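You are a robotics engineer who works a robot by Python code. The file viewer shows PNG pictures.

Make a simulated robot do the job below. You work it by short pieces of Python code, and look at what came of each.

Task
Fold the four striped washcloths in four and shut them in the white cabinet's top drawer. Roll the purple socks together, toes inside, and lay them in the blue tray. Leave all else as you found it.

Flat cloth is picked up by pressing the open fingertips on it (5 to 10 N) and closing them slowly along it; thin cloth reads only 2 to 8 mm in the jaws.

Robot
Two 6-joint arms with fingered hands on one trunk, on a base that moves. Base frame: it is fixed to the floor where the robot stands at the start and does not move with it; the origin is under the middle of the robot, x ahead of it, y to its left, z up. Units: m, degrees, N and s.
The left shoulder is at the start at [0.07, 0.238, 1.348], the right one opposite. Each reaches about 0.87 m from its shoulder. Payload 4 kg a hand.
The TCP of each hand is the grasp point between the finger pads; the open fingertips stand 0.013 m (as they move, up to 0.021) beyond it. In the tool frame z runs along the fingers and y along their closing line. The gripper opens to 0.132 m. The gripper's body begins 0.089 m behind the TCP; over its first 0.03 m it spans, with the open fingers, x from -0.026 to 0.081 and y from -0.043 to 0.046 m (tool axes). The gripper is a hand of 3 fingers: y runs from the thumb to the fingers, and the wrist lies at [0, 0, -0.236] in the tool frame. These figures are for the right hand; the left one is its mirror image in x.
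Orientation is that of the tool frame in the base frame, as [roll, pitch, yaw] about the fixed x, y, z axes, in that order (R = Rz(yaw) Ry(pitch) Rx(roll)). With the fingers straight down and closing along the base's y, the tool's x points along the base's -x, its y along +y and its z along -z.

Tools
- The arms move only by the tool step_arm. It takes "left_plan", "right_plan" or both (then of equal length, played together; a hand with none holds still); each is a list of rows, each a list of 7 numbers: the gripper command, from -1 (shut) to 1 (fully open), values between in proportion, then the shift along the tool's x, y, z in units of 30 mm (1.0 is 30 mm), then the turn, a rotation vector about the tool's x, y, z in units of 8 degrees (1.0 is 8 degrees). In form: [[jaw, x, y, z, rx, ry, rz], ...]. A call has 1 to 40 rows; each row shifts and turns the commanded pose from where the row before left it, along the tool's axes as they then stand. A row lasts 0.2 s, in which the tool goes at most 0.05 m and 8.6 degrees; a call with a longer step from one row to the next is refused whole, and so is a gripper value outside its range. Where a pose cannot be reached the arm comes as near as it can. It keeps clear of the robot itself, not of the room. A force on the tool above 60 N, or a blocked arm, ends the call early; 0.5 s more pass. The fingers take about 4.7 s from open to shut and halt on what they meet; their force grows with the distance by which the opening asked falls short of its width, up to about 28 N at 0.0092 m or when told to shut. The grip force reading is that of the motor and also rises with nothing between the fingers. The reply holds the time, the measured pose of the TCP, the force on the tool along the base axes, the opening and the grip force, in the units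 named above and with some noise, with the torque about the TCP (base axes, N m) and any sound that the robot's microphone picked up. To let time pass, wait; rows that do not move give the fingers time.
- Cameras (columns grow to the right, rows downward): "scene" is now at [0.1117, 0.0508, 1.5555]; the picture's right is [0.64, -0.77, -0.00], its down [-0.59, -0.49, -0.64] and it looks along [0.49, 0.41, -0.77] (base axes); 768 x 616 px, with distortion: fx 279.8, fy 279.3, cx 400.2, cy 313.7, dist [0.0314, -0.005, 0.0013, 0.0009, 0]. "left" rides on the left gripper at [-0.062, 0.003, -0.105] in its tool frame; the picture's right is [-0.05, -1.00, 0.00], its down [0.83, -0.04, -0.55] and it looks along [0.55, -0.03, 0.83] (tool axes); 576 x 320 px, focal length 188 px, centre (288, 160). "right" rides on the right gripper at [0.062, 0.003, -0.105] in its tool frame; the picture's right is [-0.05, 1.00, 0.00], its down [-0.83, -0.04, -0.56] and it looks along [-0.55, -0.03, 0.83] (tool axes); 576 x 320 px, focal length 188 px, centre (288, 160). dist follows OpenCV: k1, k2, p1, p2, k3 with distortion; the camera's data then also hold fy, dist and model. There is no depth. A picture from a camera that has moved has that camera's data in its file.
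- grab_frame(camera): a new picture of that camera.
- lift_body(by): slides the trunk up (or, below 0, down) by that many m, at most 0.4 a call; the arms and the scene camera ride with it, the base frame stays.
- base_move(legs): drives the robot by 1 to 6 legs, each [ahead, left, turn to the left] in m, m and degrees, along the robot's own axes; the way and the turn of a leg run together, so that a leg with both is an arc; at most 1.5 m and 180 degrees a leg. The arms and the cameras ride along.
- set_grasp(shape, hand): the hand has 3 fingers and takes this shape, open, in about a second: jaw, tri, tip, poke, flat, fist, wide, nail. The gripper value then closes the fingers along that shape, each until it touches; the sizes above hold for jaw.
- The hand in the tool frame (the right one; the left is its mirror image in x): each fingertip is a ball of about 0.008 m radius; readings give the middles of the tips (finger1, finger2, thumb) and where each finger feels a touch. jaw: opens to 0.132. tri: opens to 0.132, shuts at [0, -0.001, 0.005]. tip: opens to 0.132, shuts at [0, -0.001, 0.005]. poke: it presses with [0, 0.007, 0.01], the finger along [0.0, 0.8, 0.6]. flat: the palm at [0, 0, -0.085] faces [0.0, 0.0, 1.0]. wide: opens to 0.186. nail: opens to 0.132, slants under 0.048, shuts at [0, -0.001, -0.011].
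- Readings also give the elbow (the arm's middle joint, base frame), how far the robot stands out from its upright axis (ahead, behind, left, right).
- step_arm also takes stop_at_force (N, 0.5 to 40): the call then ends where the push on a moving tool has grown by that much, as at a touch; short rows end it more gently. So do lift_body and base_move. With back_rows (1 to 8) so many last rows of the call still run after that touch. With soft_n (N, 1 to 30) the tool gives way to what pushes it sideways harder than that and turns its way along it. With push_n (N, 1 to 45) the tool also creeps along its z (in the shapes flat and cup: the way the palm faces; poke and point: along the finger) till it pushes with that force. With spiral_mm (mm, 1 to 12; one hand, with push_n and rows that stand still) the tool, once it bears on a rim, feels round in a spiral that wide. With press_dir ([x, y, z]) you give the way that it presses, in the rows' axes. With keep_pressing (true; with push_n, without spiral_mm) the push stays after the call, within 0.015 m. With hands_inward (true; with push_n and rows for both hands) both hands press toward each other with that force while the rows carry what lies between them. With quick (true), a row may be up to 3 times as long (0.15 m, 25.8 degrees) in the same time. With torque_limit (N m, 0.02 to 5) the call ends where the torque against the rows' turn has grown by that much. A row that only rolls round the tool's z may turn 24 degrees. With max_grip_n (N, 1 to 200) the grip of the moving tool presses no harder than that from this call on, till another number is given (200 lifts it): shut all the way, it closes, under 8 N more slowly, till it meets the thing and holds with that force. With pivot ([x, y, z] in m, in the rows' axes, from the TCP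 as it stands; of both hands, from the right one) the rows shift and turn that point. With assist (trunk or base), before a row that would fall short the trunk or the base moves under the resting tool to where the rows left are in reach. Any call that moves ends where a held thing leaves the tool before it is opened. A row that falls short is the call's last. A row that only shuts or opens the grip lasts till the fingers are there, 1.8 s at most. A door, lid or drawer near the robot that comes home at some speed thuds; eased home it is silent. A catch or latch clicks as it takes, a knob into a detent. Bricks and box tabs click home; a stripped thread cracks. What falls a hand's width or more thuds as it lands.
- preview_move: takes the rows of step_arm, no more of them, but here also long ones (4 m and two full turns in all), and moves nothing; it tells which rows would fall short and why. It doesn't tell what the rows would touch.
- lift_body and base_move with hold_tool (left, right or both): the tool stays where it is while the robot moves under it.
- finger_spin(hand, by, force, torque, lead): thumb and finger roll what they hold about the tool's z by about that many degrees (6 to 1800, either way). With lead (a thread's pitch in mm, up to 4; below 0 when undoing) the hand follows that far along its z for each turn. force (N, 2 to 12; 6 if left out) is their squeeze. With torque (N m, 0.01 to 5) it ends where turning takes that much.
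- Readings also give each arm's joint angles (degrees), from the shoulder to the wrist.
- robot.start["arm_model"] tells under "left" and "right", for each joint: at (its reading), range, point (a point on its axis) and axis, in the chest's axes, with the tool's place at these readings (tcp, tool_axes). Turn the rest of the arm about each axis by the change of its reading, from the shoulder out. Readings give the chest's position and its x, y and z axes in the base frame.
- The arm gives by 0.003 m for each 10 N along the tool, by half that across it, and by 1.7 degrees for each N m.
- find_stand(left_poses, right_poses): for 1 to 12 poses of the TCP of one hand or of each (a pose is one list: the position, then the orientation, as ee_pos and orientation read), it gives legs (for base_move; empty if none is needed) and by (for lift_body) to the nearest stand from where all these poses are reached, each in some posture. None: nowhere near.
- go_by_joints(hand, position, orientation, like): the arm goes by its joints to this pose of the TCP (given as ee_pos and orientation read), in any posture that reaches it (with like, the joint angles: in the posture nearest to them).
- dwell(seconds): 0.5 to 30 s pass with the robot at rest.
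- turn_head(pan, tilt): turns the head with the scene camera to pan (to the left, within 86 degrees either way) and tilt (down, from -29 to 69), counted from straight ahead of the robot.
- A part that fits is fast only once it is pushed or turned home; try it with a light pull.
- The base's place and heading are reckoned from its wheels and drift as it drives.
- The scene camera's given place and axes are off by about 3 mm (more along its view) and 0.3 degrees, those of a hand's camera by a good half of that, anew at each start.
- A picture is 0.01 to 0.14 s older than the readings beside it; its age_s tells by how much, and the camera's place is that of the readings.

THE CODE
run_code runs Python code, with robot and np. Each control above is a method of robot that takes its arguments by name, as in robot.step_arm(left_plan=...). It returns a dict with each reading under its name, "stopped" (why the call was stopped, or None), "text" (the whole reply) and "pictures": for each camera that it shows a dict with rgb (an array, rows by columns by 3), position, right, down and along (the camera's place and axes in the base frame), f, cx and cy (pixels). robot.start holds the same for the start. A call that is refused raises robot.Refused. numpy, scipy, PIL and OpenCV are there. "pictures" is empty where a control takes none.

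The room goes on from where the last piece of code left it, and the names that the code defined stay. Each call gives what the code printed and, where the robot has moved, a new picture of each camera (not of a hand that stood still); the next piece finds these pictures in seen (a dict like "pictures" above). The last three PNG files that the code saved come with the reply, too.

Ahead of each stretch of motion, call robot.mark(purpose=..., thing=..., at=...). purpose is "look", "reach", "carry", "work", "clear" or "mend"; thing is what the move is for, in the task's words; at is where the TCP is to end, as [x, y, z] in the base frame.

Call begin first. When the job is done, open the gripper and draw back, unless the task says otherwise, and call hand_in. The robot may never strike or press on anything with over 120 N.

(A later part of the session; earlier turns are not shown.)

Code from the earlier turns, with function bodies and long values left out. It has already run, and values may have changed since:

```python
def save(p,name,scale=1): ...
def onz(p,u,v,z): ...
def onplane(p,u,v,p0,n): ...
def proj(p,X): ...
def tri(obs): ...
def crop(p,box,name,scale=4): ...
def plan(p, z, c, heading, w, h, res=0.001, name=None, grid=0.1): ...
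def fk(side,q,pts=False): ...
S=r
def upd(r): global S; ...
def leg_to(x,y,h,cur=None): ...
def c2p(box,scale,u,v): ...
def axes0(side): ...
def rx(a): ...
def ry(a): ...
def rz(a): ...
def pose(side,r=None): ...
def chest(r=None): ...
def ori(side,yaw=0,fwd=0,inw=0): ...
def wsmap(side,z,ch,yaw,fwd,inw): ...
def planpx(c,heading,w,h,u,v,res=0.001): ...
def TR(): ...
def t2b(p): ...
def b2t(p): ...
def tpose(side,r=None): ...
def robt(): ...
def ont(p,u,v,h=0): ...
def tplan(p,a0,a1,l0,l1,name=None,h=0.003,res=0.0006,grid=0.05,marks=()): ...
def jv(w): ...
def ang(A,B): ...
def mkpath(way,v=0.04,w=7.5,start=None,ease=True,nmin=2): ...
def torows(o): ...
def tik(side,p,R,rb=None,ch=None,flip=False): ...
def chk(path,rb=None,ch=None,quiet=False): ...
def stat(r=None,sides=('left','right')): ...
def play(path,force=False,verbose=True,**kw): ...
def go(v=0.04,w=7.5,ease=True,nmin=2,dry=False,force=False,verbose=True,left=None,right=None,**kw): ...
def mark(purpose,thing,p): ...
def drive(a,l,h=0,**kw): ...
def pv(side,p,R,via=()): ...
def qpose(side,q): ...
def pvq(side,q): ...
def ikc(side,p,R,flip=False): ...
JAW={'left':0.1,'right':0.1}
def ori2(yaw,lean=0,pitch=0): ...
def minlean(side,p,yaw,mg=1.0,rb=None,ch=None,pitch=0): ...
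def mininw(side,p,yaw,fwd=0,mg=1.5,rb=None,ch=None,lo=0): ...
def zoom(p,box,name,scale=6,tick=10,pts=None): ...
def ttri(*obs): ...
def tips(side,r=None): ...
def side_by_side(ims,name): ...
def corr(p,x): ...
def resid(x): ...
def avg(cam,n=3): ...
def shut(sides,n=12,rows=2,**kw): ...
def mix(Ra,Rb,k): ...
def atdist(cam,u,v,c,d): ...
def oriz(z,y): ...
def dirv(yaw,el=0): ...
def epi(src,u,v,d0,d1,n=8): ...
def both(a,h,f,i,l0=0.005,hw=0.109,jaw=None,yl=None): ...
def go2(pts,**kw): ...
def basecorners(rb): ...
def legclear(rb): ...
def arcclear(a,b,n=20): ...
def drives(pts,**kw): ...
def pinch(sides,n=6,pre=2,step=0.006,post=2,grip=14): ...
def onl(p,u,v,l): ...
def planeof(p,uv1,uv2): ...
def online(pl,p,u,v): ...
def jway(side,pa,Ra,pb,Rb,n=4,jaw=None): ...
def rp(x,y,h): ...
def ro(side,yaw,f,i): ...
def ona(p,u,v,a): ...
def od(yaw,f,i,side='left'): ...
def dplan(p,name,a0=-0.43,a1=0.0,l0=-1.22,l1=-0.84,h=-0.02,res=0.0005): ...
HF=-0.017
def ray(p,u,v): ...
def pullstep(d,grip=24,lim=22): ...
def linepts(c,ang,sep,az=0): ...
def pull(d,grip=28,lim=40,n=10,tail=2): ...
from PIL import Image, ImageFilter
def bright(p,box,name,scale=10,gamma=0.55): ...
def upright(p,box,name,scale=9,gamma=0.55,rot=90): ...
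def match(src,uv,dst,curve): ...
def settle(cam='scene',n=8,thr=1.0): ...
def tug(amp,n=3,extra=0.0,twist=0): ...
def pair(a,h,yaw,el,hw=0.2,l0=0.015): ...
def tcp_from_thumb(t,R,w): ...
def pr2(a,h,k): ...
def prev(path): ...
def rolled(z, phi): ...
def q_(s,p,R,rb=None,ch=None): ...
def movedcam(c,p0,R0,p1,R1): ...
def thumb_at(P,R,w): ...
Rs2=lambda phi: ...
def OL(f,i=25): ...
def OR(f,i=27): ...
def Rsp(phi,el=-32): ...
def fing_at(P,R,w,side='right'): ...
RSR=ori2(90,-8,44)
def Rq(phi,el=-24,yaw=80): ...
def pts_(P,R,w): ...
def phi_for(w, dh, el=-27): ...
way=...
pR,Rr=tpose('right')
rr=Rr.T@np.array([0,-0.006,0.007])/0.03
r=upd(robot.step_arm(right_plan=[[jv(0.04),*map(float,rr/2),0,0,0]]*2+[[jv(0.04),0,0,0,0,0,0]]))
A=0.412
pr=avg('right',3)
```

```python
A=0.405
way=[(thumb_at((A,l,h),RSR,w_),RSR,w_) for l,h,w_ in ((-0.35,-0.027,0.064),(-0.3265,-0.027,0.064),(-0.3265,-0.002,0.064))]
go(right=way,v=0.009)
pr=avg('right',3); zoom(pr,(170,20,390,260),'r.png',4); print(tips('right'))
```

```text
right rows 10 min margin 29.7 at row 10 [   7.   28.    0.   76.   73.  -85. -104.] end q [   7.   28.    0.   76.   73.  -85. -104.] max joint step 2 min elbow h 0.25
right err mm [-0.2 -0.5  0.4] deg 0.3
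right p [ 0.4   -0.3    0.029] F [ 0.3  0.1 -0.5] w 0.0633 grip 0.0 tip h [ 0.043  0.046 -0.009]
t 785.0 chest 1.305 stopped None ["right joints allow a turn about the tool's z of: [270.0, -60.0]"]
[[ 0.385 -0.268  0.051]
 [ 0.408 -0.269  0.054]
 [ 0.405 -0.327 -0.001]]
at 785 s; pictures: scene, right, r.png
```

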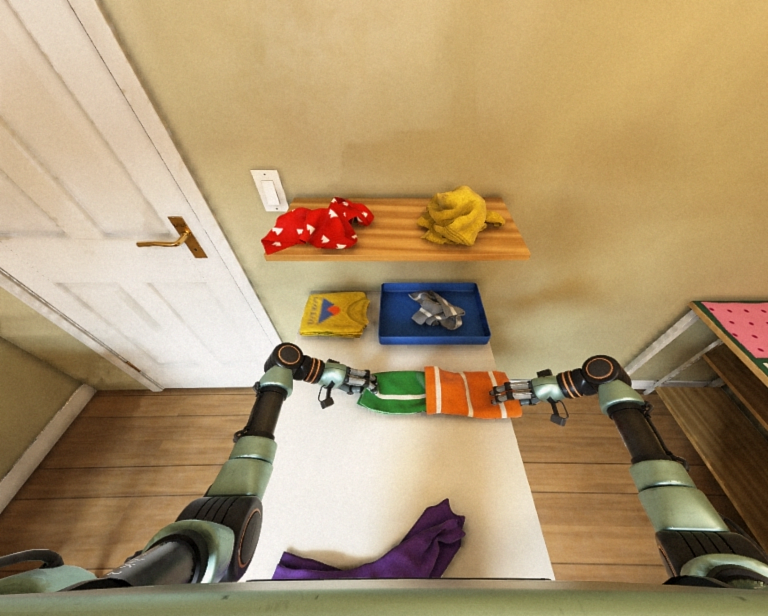

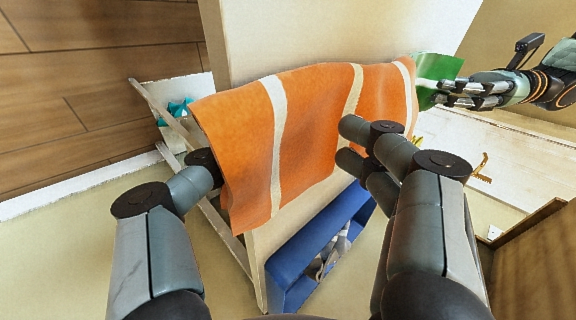

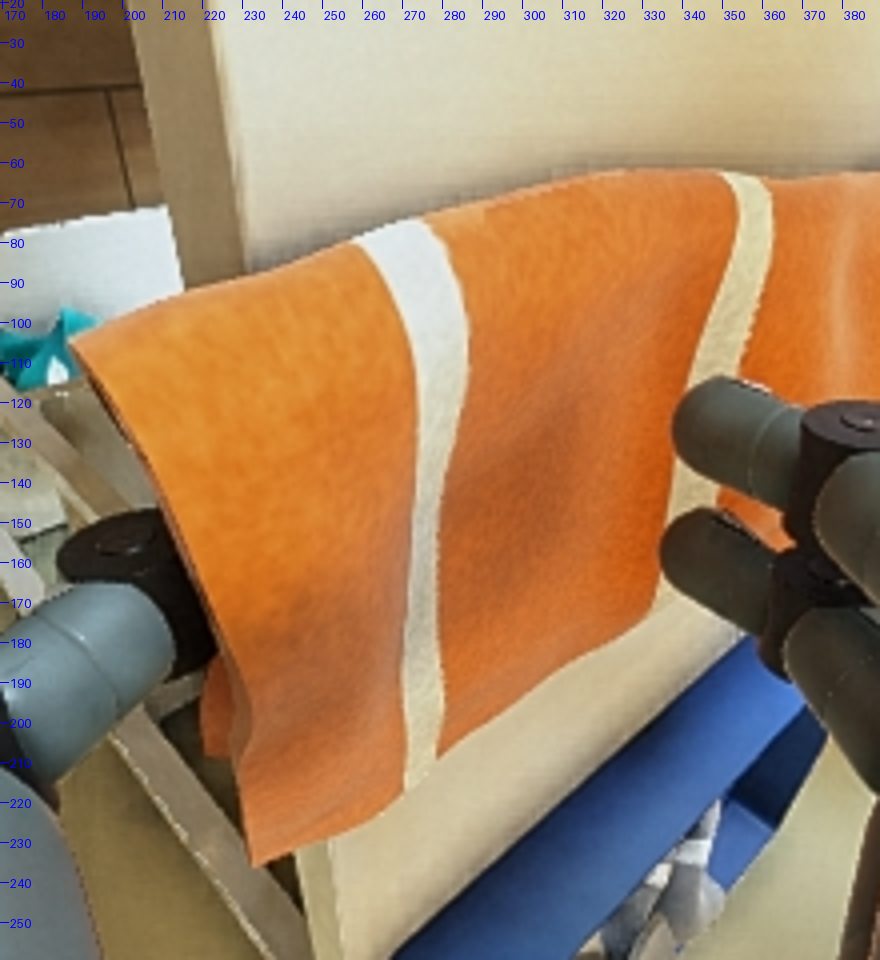

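```python
way=[(thumb_at((A,l,h),RSR,w_),RSR,w_) for l,h,w_ in ((-0.3255,0.009,0.064),(-0.320,0.016,0.06),(-0.315,0.018,0.052))]
go(right=way,v=0.005)
pr=avg('right',2); zoom(pr,(170,20,390,260),'r0.png',4); print(tips('right'))
way=[(thumb_at((A,l,h),RSR,w_),RSR,w_) for l,h,w_ in ((-0.314,0.019,0.03),(-0.314,0.020,0.008))]
go(right=way,v=0.0025,ease=False,max_grip_n=14)
shut(('right',),14)
pr=avg('right',2); zoom(pr,(170,20,390,260),'r.png',4); print(tips('right'))
```

```text
right rows 7 min margin 29.0 at row 5 [   6.   29.    0.   80.   74.  -86. -101.] end q [   6.   29.    0.   80.   73.  -86. -101.] max joint step 1 min elbow h 0.25
right err mm [ 0.4  0.3 -0.5] deg 0.4
right p [ 0.402 -0.292  0.044] F [ 0.2 -0.  -0.5] w 0.0504 grip 0.0 tip h [0.054 0.057 0.009]
t 787.0 chest 1.305 stopped None ["right joints allow a turn about the tool's z of: [270.0, -70.0]"]
[[ 0.387 -0.264  0.062]
 [ 0.411 -0.263  0.065]
 [ 0.405 -0.314  0.017]]
right rows 8 min margin 28.9 at row 1 [   6.   29.    0.   79.   74.  -86. -101.] end q [   7.   29.    0.   75.   74.  -86. -105.] max joint step 1 min elbow h 0.25
right err mm [-0.  -0.5  0.3] deg 0.3
right p [ 0.403 -0.308  0.032] F [ 0.4  0.3 -0.4] w 0.0098 grip 13.4 tip h [0.027 0.03  0.015]
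t 789.4 chest 1.305 stopped None ["right joints allow a turn about the tool's z of: [270.0, -60.0]"]
right p [ 0.403 -0.308  0.032] F [ 0.2  0.4 -0.4] w 0.0078 grip 14.0 tip h [0.025 0.029 0.016]
t 790.0 chest 1.305 stopped None ['left_mean force: [-3.12, 2.48, -0.01]', 'right_mean force: [-0.31, 0.32, -0.38]', "right joints allow a turn about the tool's z of: [270.0, -60.0]"]
[[ 0.39  -0.298  0.033]
 [ 0.415 -0.298  0.037]
 [ 0.404 -0.313  0.024]]
at 790 s; pictures: scene, right, r0.png, r.png
```

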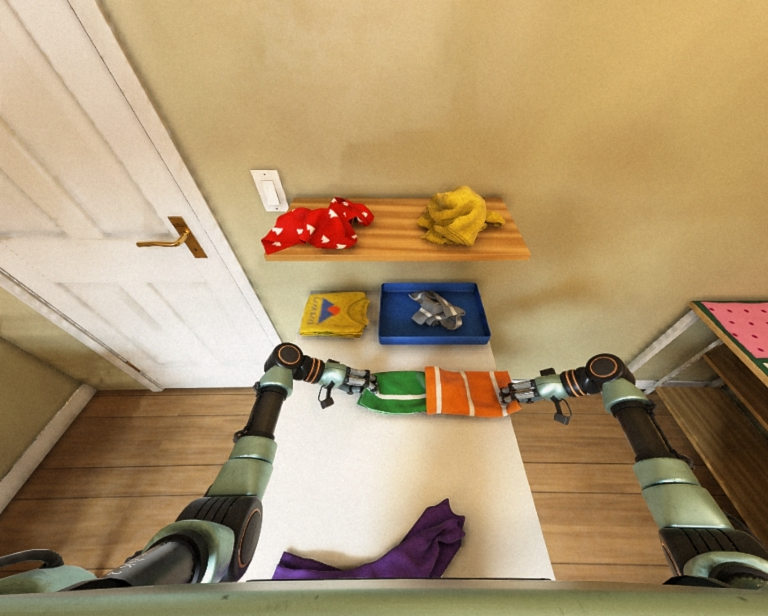

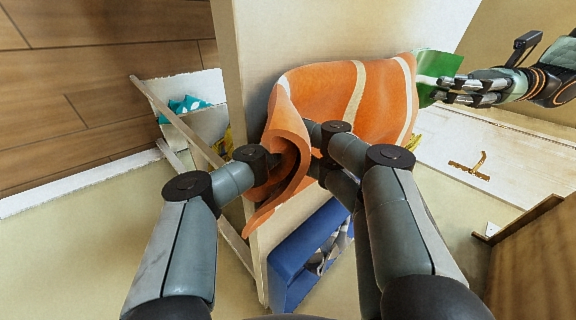

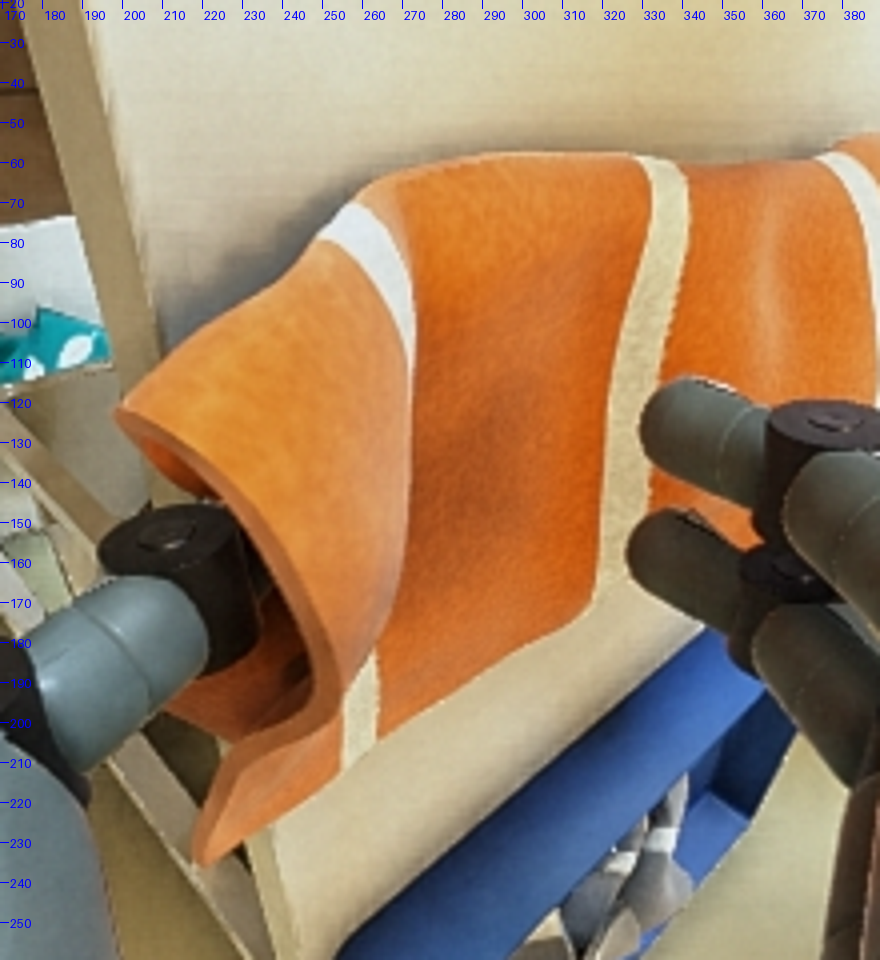

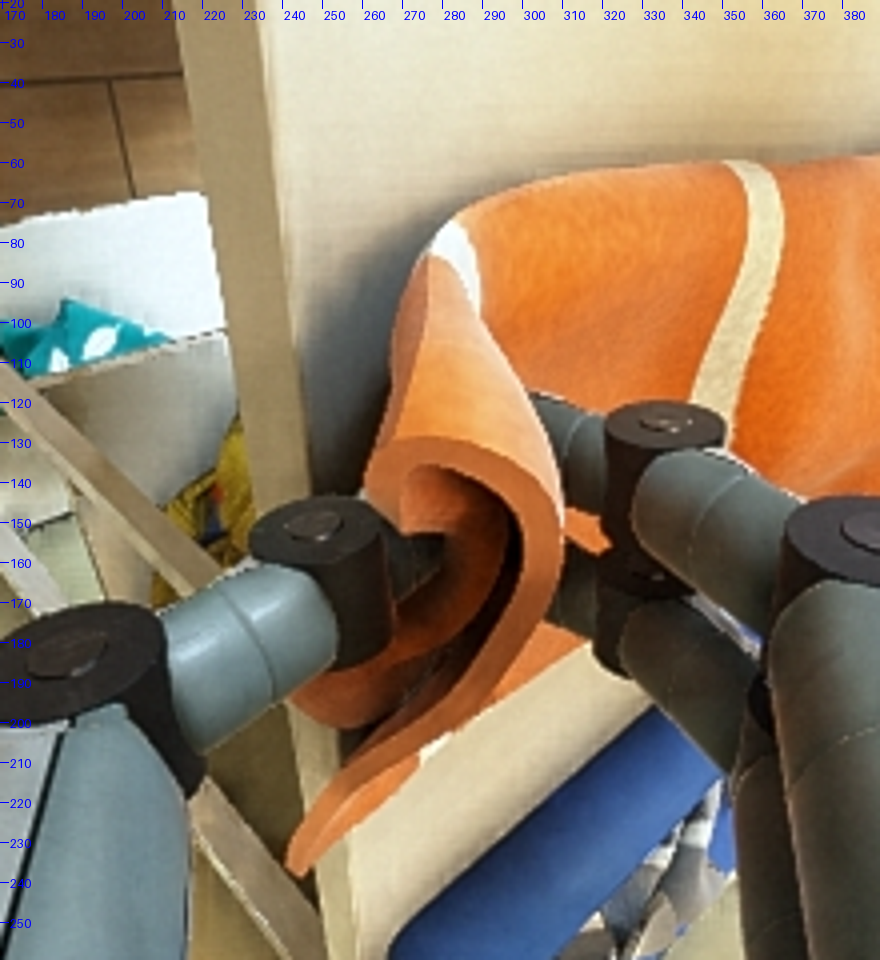

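```python
pr=avg('right',8); upright(pr,(215,100,335,245),'r.png',8,0.7,0) if False else None
im=np.asarray(pr['rgb']).astype(float)/255
Image.fromarray((255*im**0.6).astype(np.uint8)).crop((215,110,335,245)).resize((1080,1215),Image.BICUBIC).save('r.png')
ps=avg('scene',6); zoom(ps,(470,360,550,430),'z.png',12)
print(S['text'][-900:])
```

```text
]
left_joint angles: [13.0, 3.6, 0.0, 74.8, 57.4, -88.4, -94.0]
left_elbow: [-0.802, 0.756, 1.001]
right_ee_pos: [-0.2895, 1.0984, 0.8101]
right_orientation: [136.1, 8.3, -84.7]
right_contact_force: [-0.4, 0.2, -0.4]
right_mean force: [-0.31, 0.32, -0.38]
right_torque: [-0.02, 0.01, -0.02]
right_width: 0.0078
right_finger_force: 14.0
right_shape: jaw
right_fingertips: [[0.0135, 0.009, 0.0045], [-0.0124, 0.0091, 0.0042], [0.0002, -0.0095, 0.0022]]
right_joint angles: [6.5, 29.8, 0.0, 77.0, 74.3, -85.2, -104.0]
right_elbow: [-0.146, 0.775, 1.033]
right joints allow a turn about the tool's z of: [270.0, -60.0]
trunk travel left (down, up): [-0.751, 0.189]
robot x, y, heading: [-0.533, 0.6106, 95.0]
stands out: [0.53, 0.26, 0.32, 0.5]
chest position: [-0.5295, 0.6118, 1.3052]
chest axes: [[-0.0897, 0.996, -0.0022], [-0.996, -0.0897, 0.0006], [0.0004, 0.0022, 1.0]]
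head pan, tilt: [0.1, 48.1]
at 790 s; pictures: r.png, z.png
```

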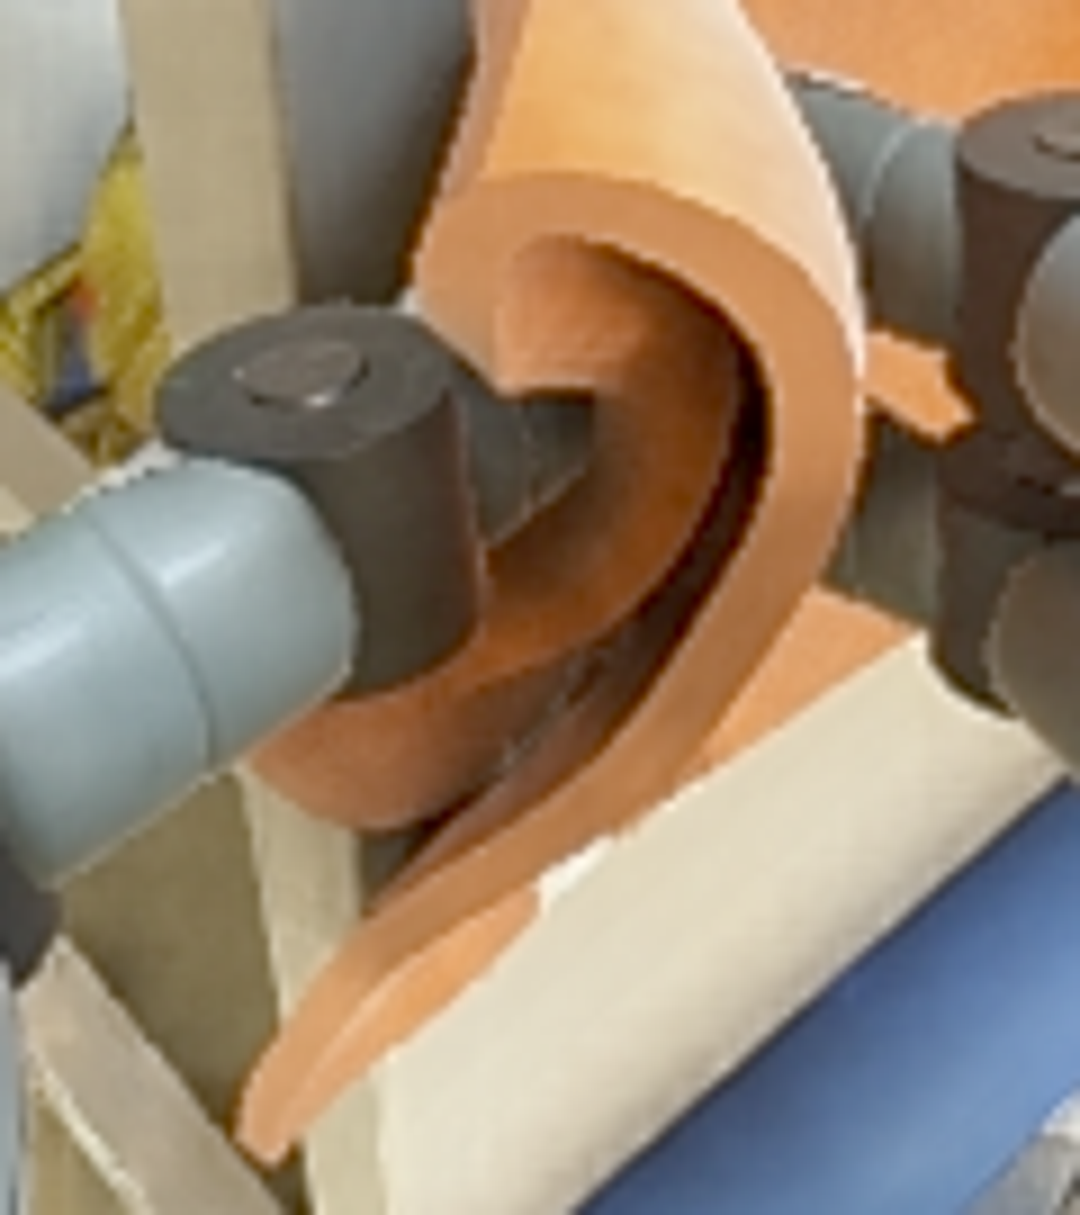

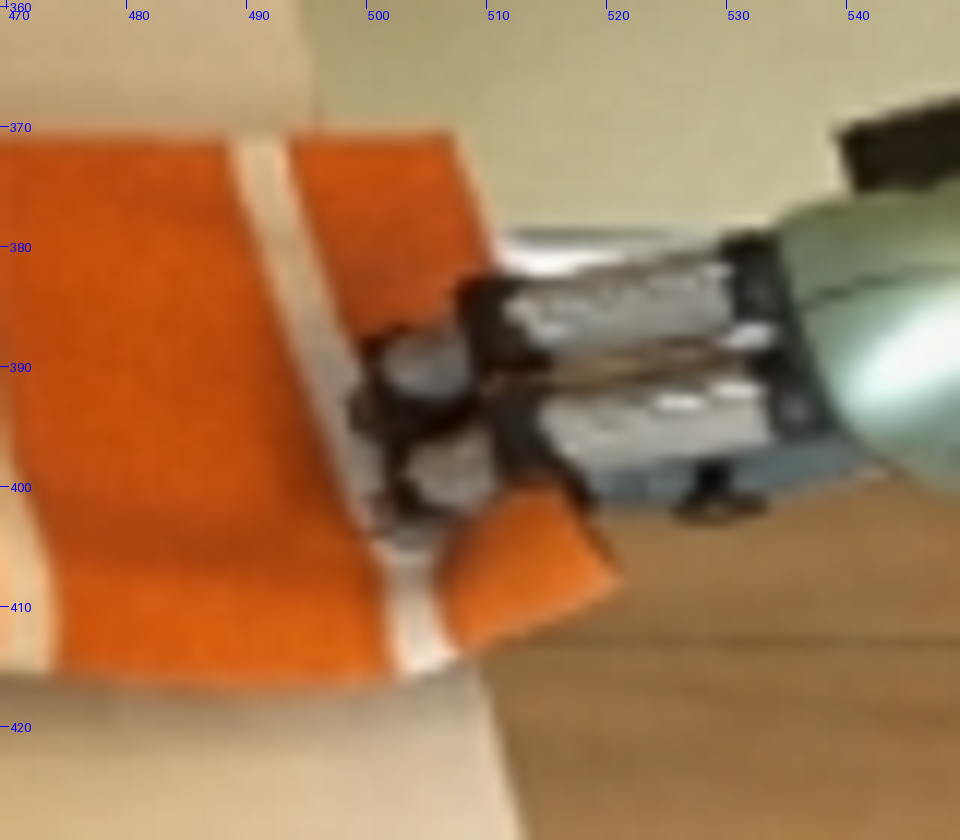

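```python
pL,Rl=tpose('left'); pR,Rr=tpose('right')
HL=ori2(-90,6,48); HR=ori2(90,-6,48)
mark('carry','green and orange washcloths',[0.38,-0.19,0.125])
go(left=[(pL+[0,-0.006,0.04],Rl,0),([0.41,0.09,0.115],HL,0),([0.385,0.145,0.13],HL,0)],
   right=[(pR+[0,0.006,0.045],Rr,0),([0.392,-0.25,0.115],HR,0),([0.367,-0.195,0.13],HR,0)],v=0.018,max_grip_n=14)
ps=avg('scene',3); zoom(ps,(280,330,520,470),'z.png',5)
save(avg('right',2),'r.png',2); save(avg('left',2),'l.png',2)
```

```text
left rows 12 min margin 12.2 at row 3 [ 13.   3.   0.  81.  57. -91. -89.] end q [  3.  22.   0. 102.  70. -92. -80.] max joint step 4 min elbow h 0.22
right rows 12 min margin 23.8 at row 12 [  0.  24.   0. 105.  72. -91. -80.] end q [  0.  24.   0. 105.  72. -91. -80.] max joint step 3 min elbow h 0.24
left err mm [-0.  -0.3 -0.1] deg 0.3
right err mm [ 0.  -0.8 -0.4] deg 0.4
left p [0.385 0.145 0.13 ] F [ 2.3  2.1 -0.4] w 0.0062 grip 14.0 tip h [0.125 0.127 0.115]
right p [ 0.367 -0.196  0.13 ] F [ 0.5  0.7 -0.7] w 0.0078 grip 14.3 tip h [0.124 0.127 0.113]
t 793.6 chest 1.305 stopped None ["left joints allow a turn about the tool's z of: [90.0, -250.0]", "right joints allow a turn about the tool's z of: [250.0, -90.0]"]
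at 794 s; pictures: scene, right, left, z.png, r.png, l.png
```

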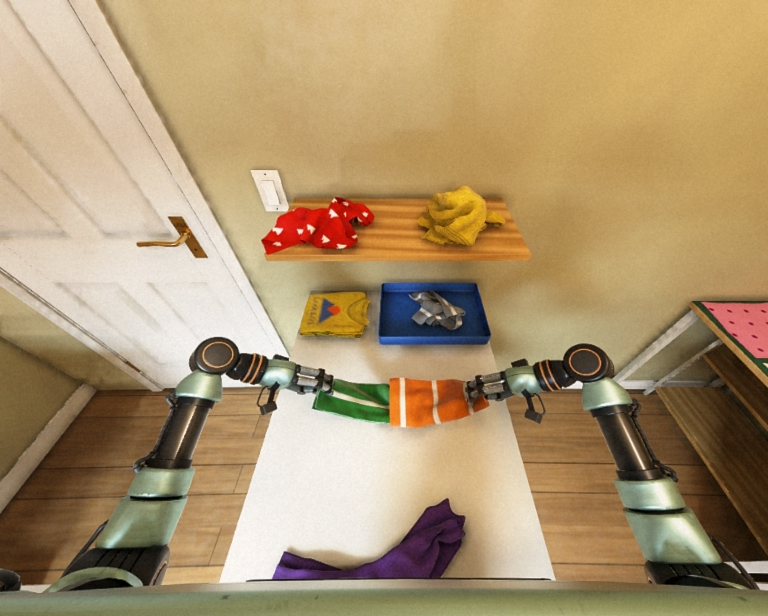

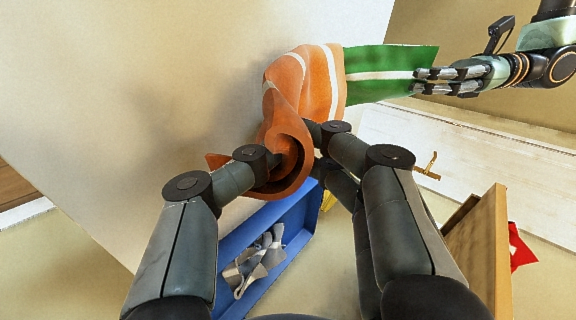

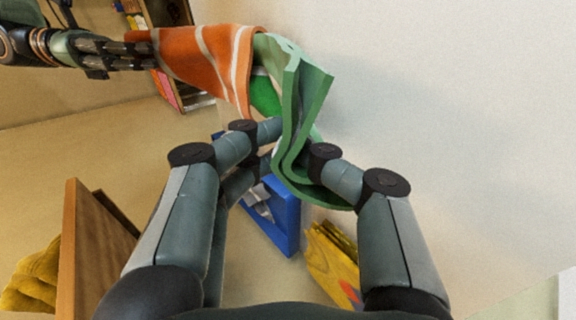

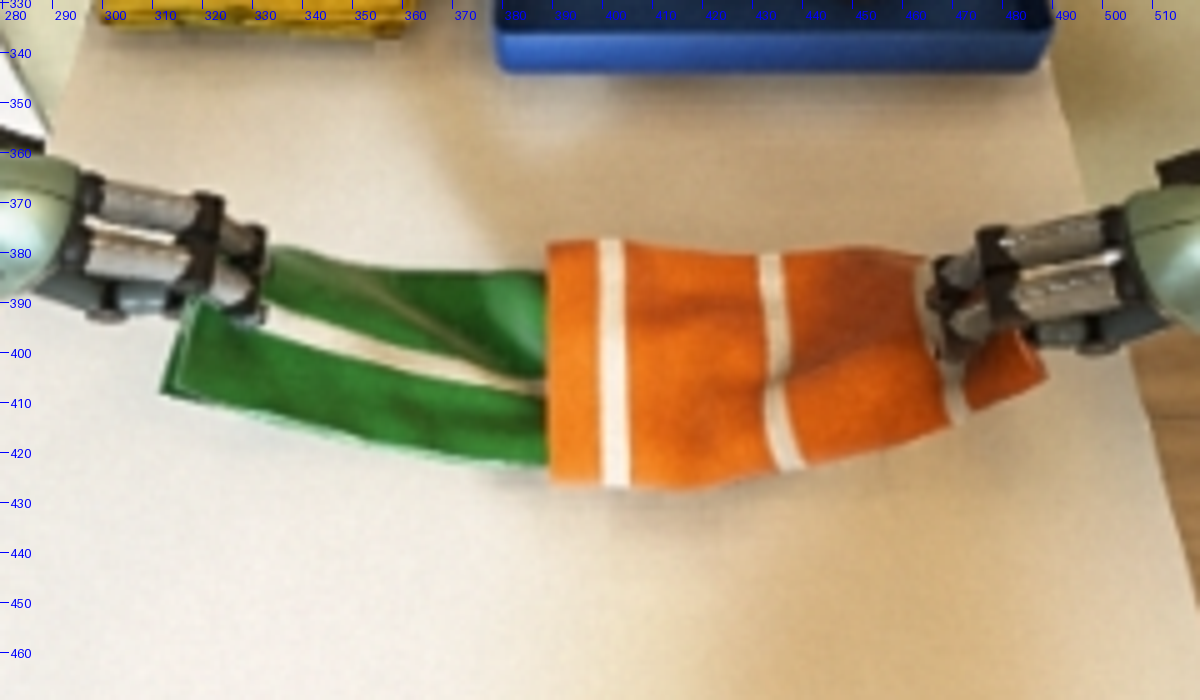

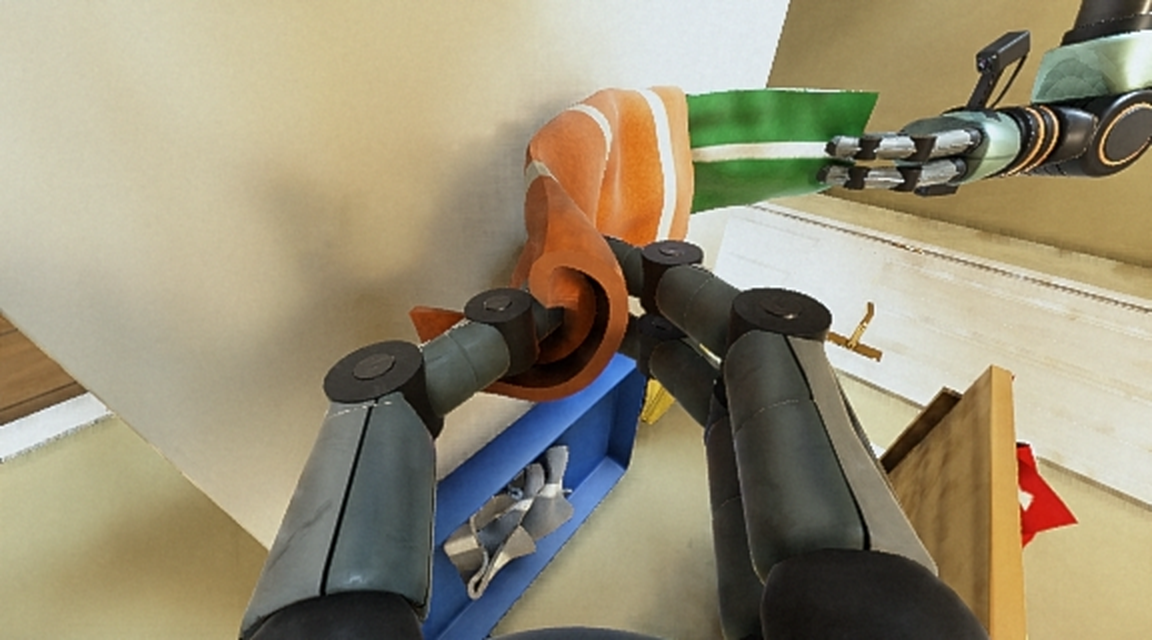

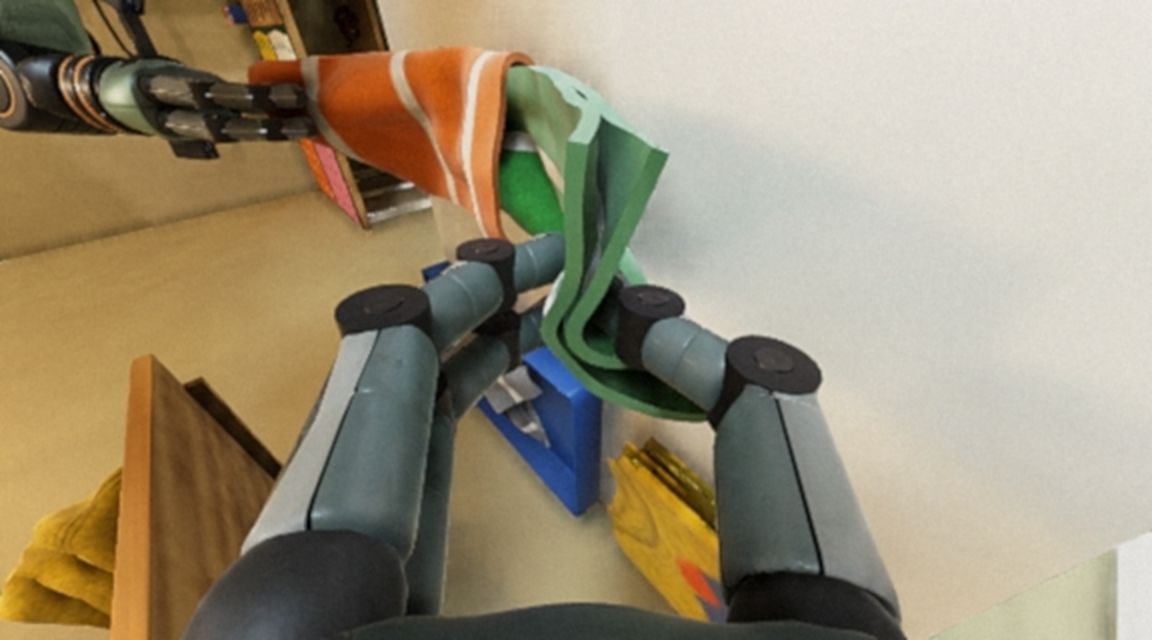

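```python
r0=tuple(robt()); W1=(-0.33,-0.03,-3); W2=(-0.40,-0.30,-48); W3=(-0.25,-0.53,-86)
print(arcclear(r0,W1),arcclear(W1,W2),arcclear(W2,W3))
mark('carry','green and orange washcloths',[-0.39,-0.96,0.21])
upd(robot.lift_body(by=0.08))
drives([W1,W2,W3])
print(tpose('left')[0],tpose('right')[0],S['left_width'],S['right_width'])
ps=avg('scene',4); save(ps,'s.png',1.5)
```

```text
0.02 0.078 0.064
robot at [ -0.25  -0.53 -85.8 ] None
[-0.047 -0.963  0.21 ] [-0.388 -0.971  0.21 ] 0.005 0.007
at 803 s; pictures: scene, right, left, s.png
```

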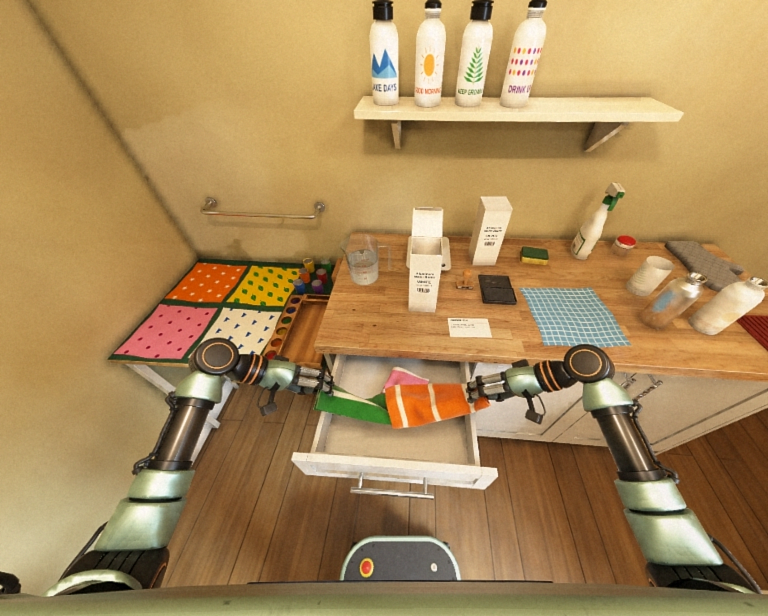

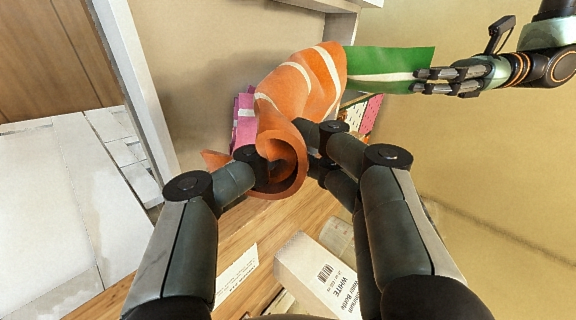

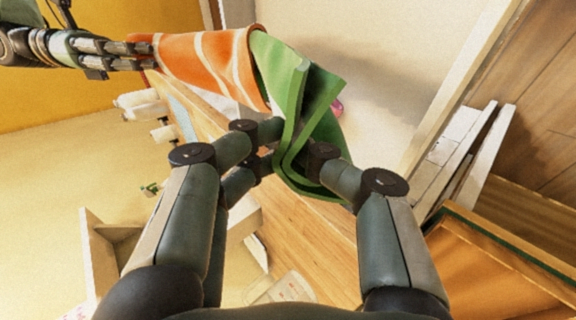

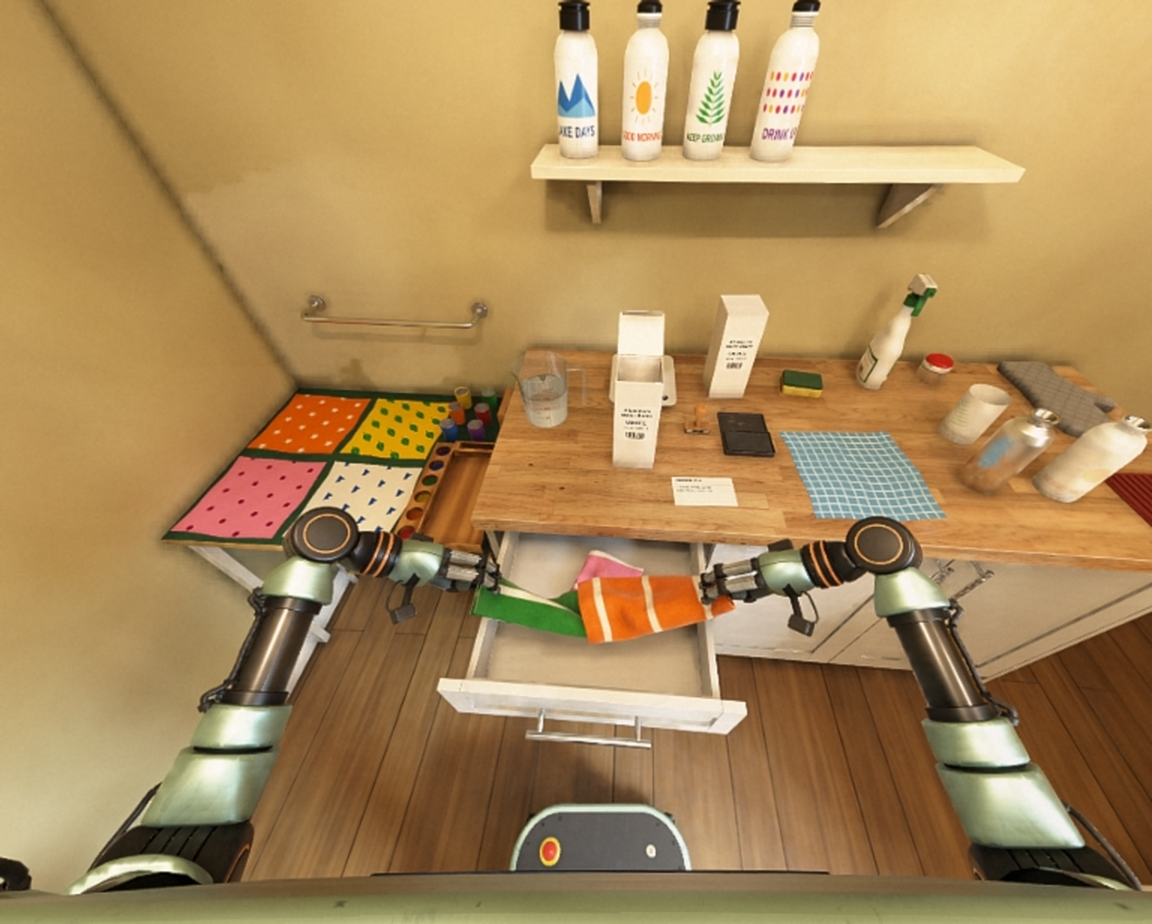

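```python
zoom(ps,(290,340,510,470),'z.png',5.5)
pr=avg('right',4); pl=avg('left',4); zoom(pr,(180,10,450,220),'r.png',4.2); zoom(pl,(130,10,400,220),'l.png',4.2)
```

```text
at 803 s; pictures: z.png, r.png, l.png
```

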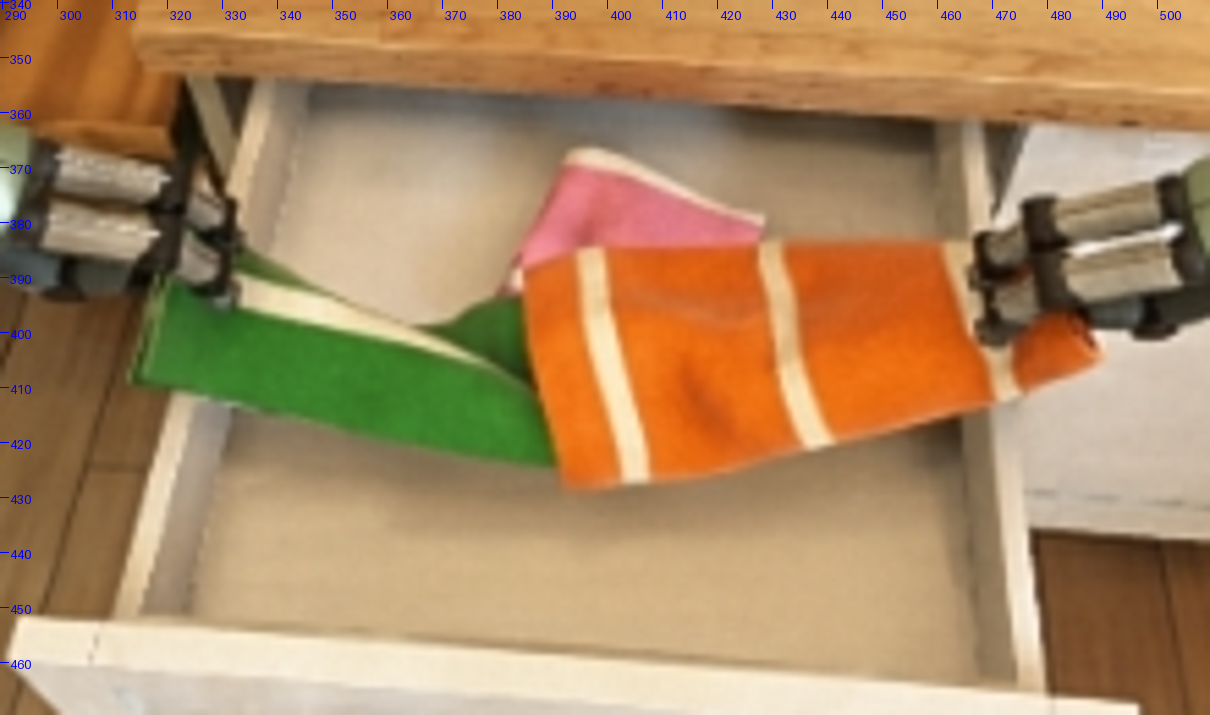

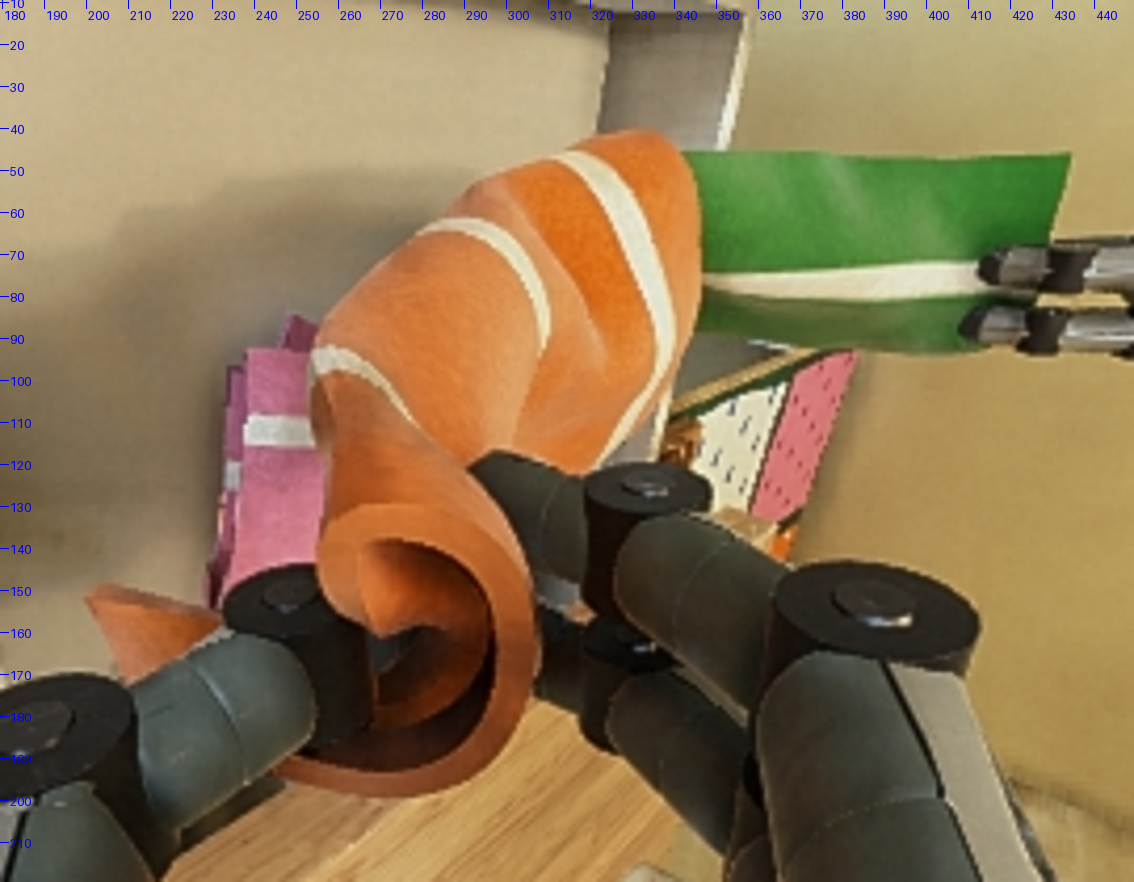

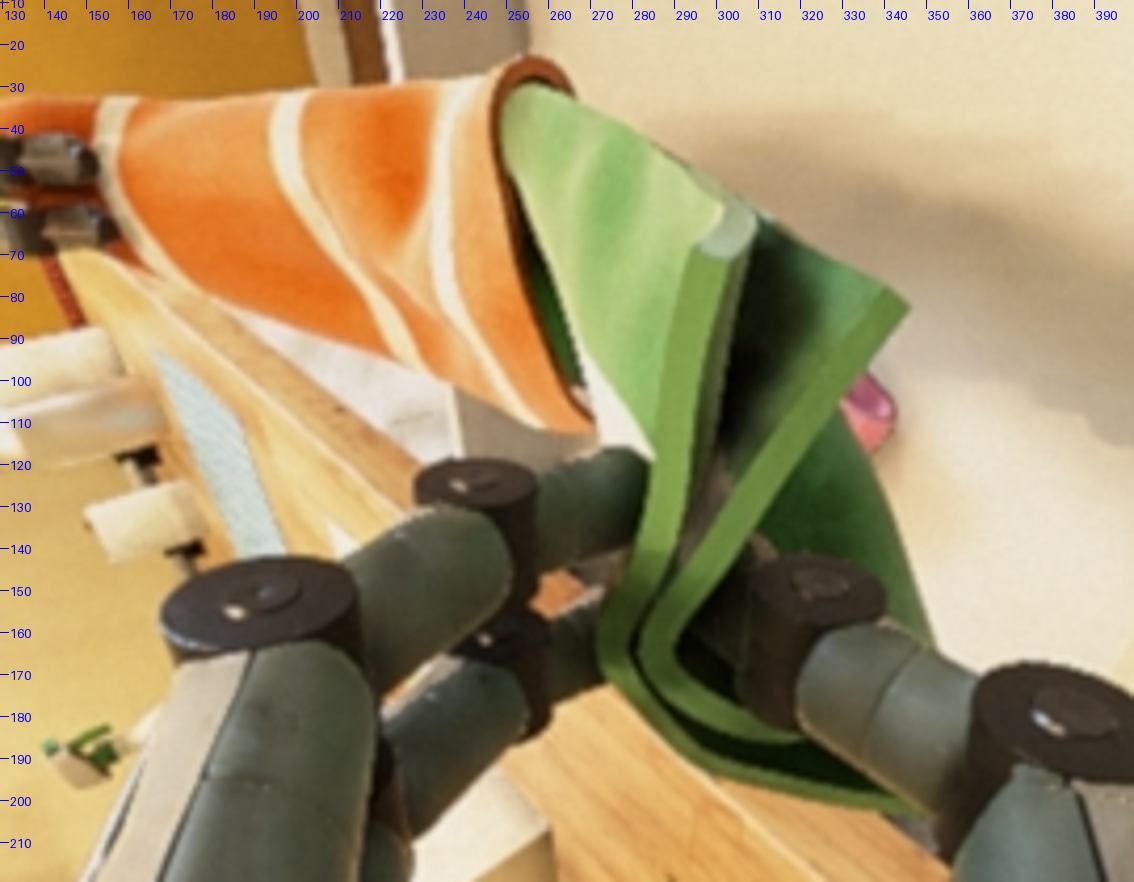

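```python
for uv in ((393,367.5),(428,379.5),(381,393)): print('scene',ont(ps,*uv,HF+0.015))
for uv,h in (((237,93),0.022),((248,85),0.012),((233,97),0.008),((228,153),0.008)): print('right',ont(pr,*uv,HF+h))
print('left',ont(pl,341,108,HF+0.01))
for uv in ((323.5,452),(345,356),(467,456),(459,365)): print('floor',ont(ps,*uv,HF))
for uv in ((315,451),(339,355),(474,465),(464.5,362)): print('wall top',ont(ps,*uv,0.058))
print('front top',ont(ps,330,453.3,0.08),ont(ps,470,465,0.08))
print(ttri((ps,401,387),(pr,0,0)) if False else '', ttri((ps,405,427),(pr,311,45),(pl,242,28)), ttri((ps,397,384.5),(pl,251,111)))
dplan(ps,'a.png',a0=-0.47,a1=0.03,l0=-1.25,l1=-0.82,h=HF+0.01)
```

```text
scene [-0.182 -1.155 -0.002]
scene [-0.3   -1.119 -0.002]
scene [-0.153 -1.061 -0.002]
right [-0.281 -0.998  0.005]
right [-0.25  -0.991 -0.005]
right [-0.28  -1.008 -0.009]
right [-0.303 -1.114 -0.009]
left [-0.143 -1.036 -0.007]
floor [-0.014 -0.885 -0.017]
floor [-0.009 -1.197 -0.017]
floor [-0.408 -0.904 -0.017]
floor [-0.407 -1.191 -0.017]
wall top [-0.013 -0.866  0.058]
wall top [-0.01  -1.152  0.058]
wall top [-0.408 -0.863  0.058]
wall top [-0.41  -1.156  0.058]
front top [-0.057 -0.857  0.08 ] [-0.394 -0.857  0.08 ]
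 (array([-0.238, -0.921,  0.116]), array([1.2, 2.3, 2.5])) (array([-0.207, -1.021,  0.138]), array([0.2, 0.4]))
at 803 s; pictures: a.png
```

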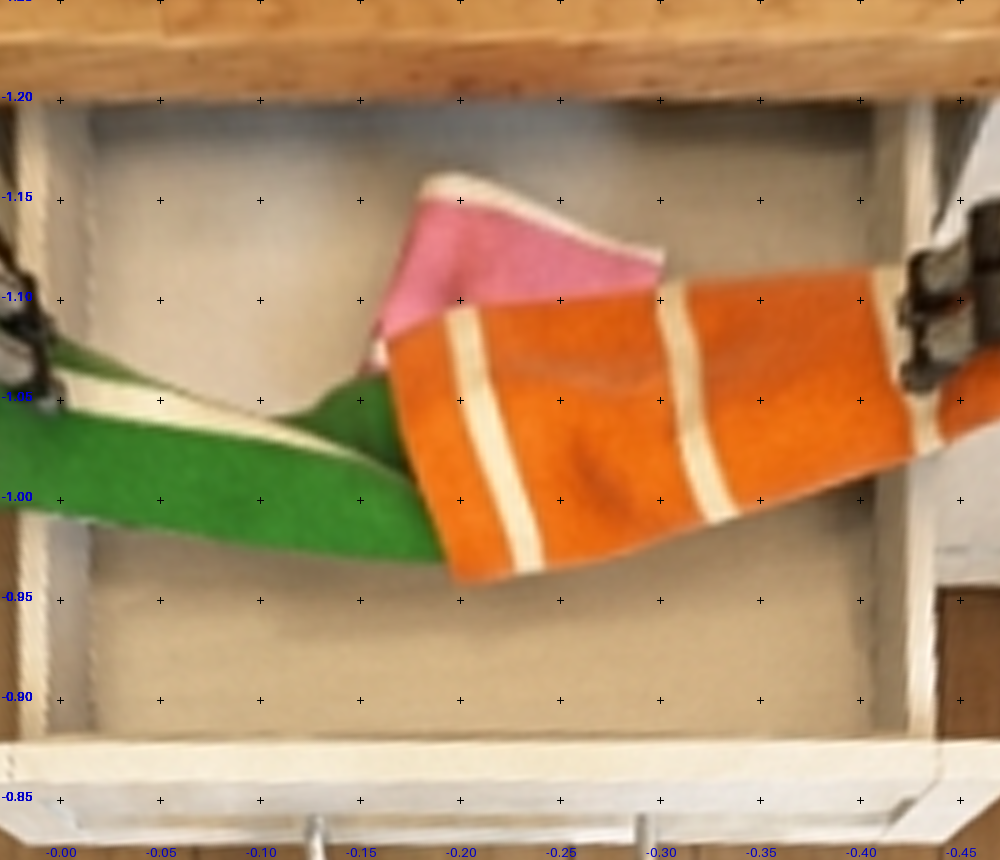

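```python
DL=lambda pitch,lean=6: ori2(180,lean,pitch)
DR=lambda pitch,lean=6: ori2(0,-lean,pitch)
print(np.round(DL(48)[:,2],2),np.round(tpose('left')[1][:,2],2),np.round(DR(48)[:,2],2),np.round(tpose('right')[1][:,2],2))
for rb in ((-0.20,-0.54,-80),(-0.22,-0.55,-79)):
    print(rb,arcclear(tuple(robt()),rb))
    print(' L',q_('left',[-0.047,-0.963,0.21],DL(48),rb),q_('left',[-0.115,-0.94,0.12],DL(55),rb),q_('left',[-0.115,-0.94,0.06],DL(55),rb))
    print(' R',q_('right',[-0.388,-0.97,0.21],DR(48),rb),q_('right',[-0.385,-0.92,0.12],DR(20),rb),q_('right',[-0.33,-0.92,0.12],DR(0),rb),q_('right',[-0.27,-0.92,0.08],DR(10),rb),q_('right',[-0.21,-0.92,0.07],DR(25),rb))
```

```text
[-0.74 -0.07 -0.67] [-0.74 -0.13 -0.67] [ 0.74 -0.07 -0.67] [ 0.75 -0.01 -0.66]
(-0.2, -0.54, -80) 0.036
 L [   9    3    0   99   54 -105  -87] m10 [   3   -4    0   86   51  -94 -101] m5 [   5   -4    0   72   51  -87 -110] m6
 R [-18  53   0 110  95 -64 -80] m34 [-21  27   0 121  41 -83 -68] m23 [-15 -16   0 121 -16 -99 -88] m-6 [-15 -18   0 113  -7 -90 -87] m-8 [-15 -16   0 107   9 -84 -87] m-6
(-0.22, -0.55, -79) 0.061
 L [   9    6    0   99   56 -105  -87] m10 [   2   -2    0   87   53  -95 -102] m7 [   5   -2    0   73   53  -88 -111] m7
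 R [-21  53   0 114  93 -61 -77] m30 [-23  23   0 123  37 -85 -67] m21 [-17 -21   0 122 -21 -96 -90] m-12 [-18 -22   0 113 -11 -88 -88] m-13 [-17 -20   0 108   6 -82 -88] m-10
at 803 s; pictures: none, as the robot has not moved
```

```python
for rb in ((-0.20,-0.525,-76),(-0.21,-0.51,-76),(-0.21,-0.51,-73)):
    print(rb,arcclear(tuple(robt()),rb))
    print(' L',q_('left',[-0.047,-0.963,0.21],DL(48),rb),q_('left',[-0.115,-0.94,0.12],DL(66,0),rb),q_('left',[-0.11,-0.94,0.08],DL(66,0),rb))
    print(' R',q_('right',[-0.388,-0.97,0.21],DR(48),rb),q_('right',[-0.385,-0.92,0.12],DR(20,0),rb),q_('right',[-0.33,-0.92,0.12],DR(8,0),rb),q_('right',[-0.27,-0.92,0.08],DR(20,0),rb),q_('right',[-0.21,-0.92,0.07],DR(35,0),rb))
```

```text
(-0.2, -0.525, -76) 0.046
 L [  15   -3    0   92   47 -107  -91] m6 [  13   -5    0   66   59  -96 -105] m4 [  17   -4    0   53   59  -92 -113] m6
 R [-25  64   0 110 106 -52 -84] m34 [-19  34   0 117  50 -84 -62] m27 [ -11    4    0  119   12 -105  -72] m10 [-12   1   0 110  20 -93 -74] m10 [-12  -1   0 103  34 -83 -78] m9
(-0.21, -0.51, -76) 0.052
 L [  18   -2    0   88   48 -106  -92] m8 [  17   -4    0   61   60  -96 -106] m5 [  21   -3    0   47   60  -91 -115] m7
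 R [-19  57   0 108  99 -59 -80] m36 [-15  30   0 115  47 -87 -63] m28 [  -8    2    0  116   10 -105  -73] m10 [ -9  -1   0 107  19 -93 -74] m9 [ -9  -2   0 100  32 -83 -78] m8
(-0.21, -0.51, -73) 0.059
 L [  20   -6    0   85   44 -108  -94] m4 [  20   -7    0   57   57  -96 -108] m3 [  25   -6    0   41   57  -91 -117] m6
 R [-29  69   0 109 112 -46 -86] m35 [-20  37   0 116  52 -81 -58] m28 [ -11    8    0  118   16 -104  -67] m11 [-11   4   0 109  23 -91 -70] m13 [-11   2   0 102  36 -81 -75] m11
at 803 s; pictures: none, as the robot has not moved
```

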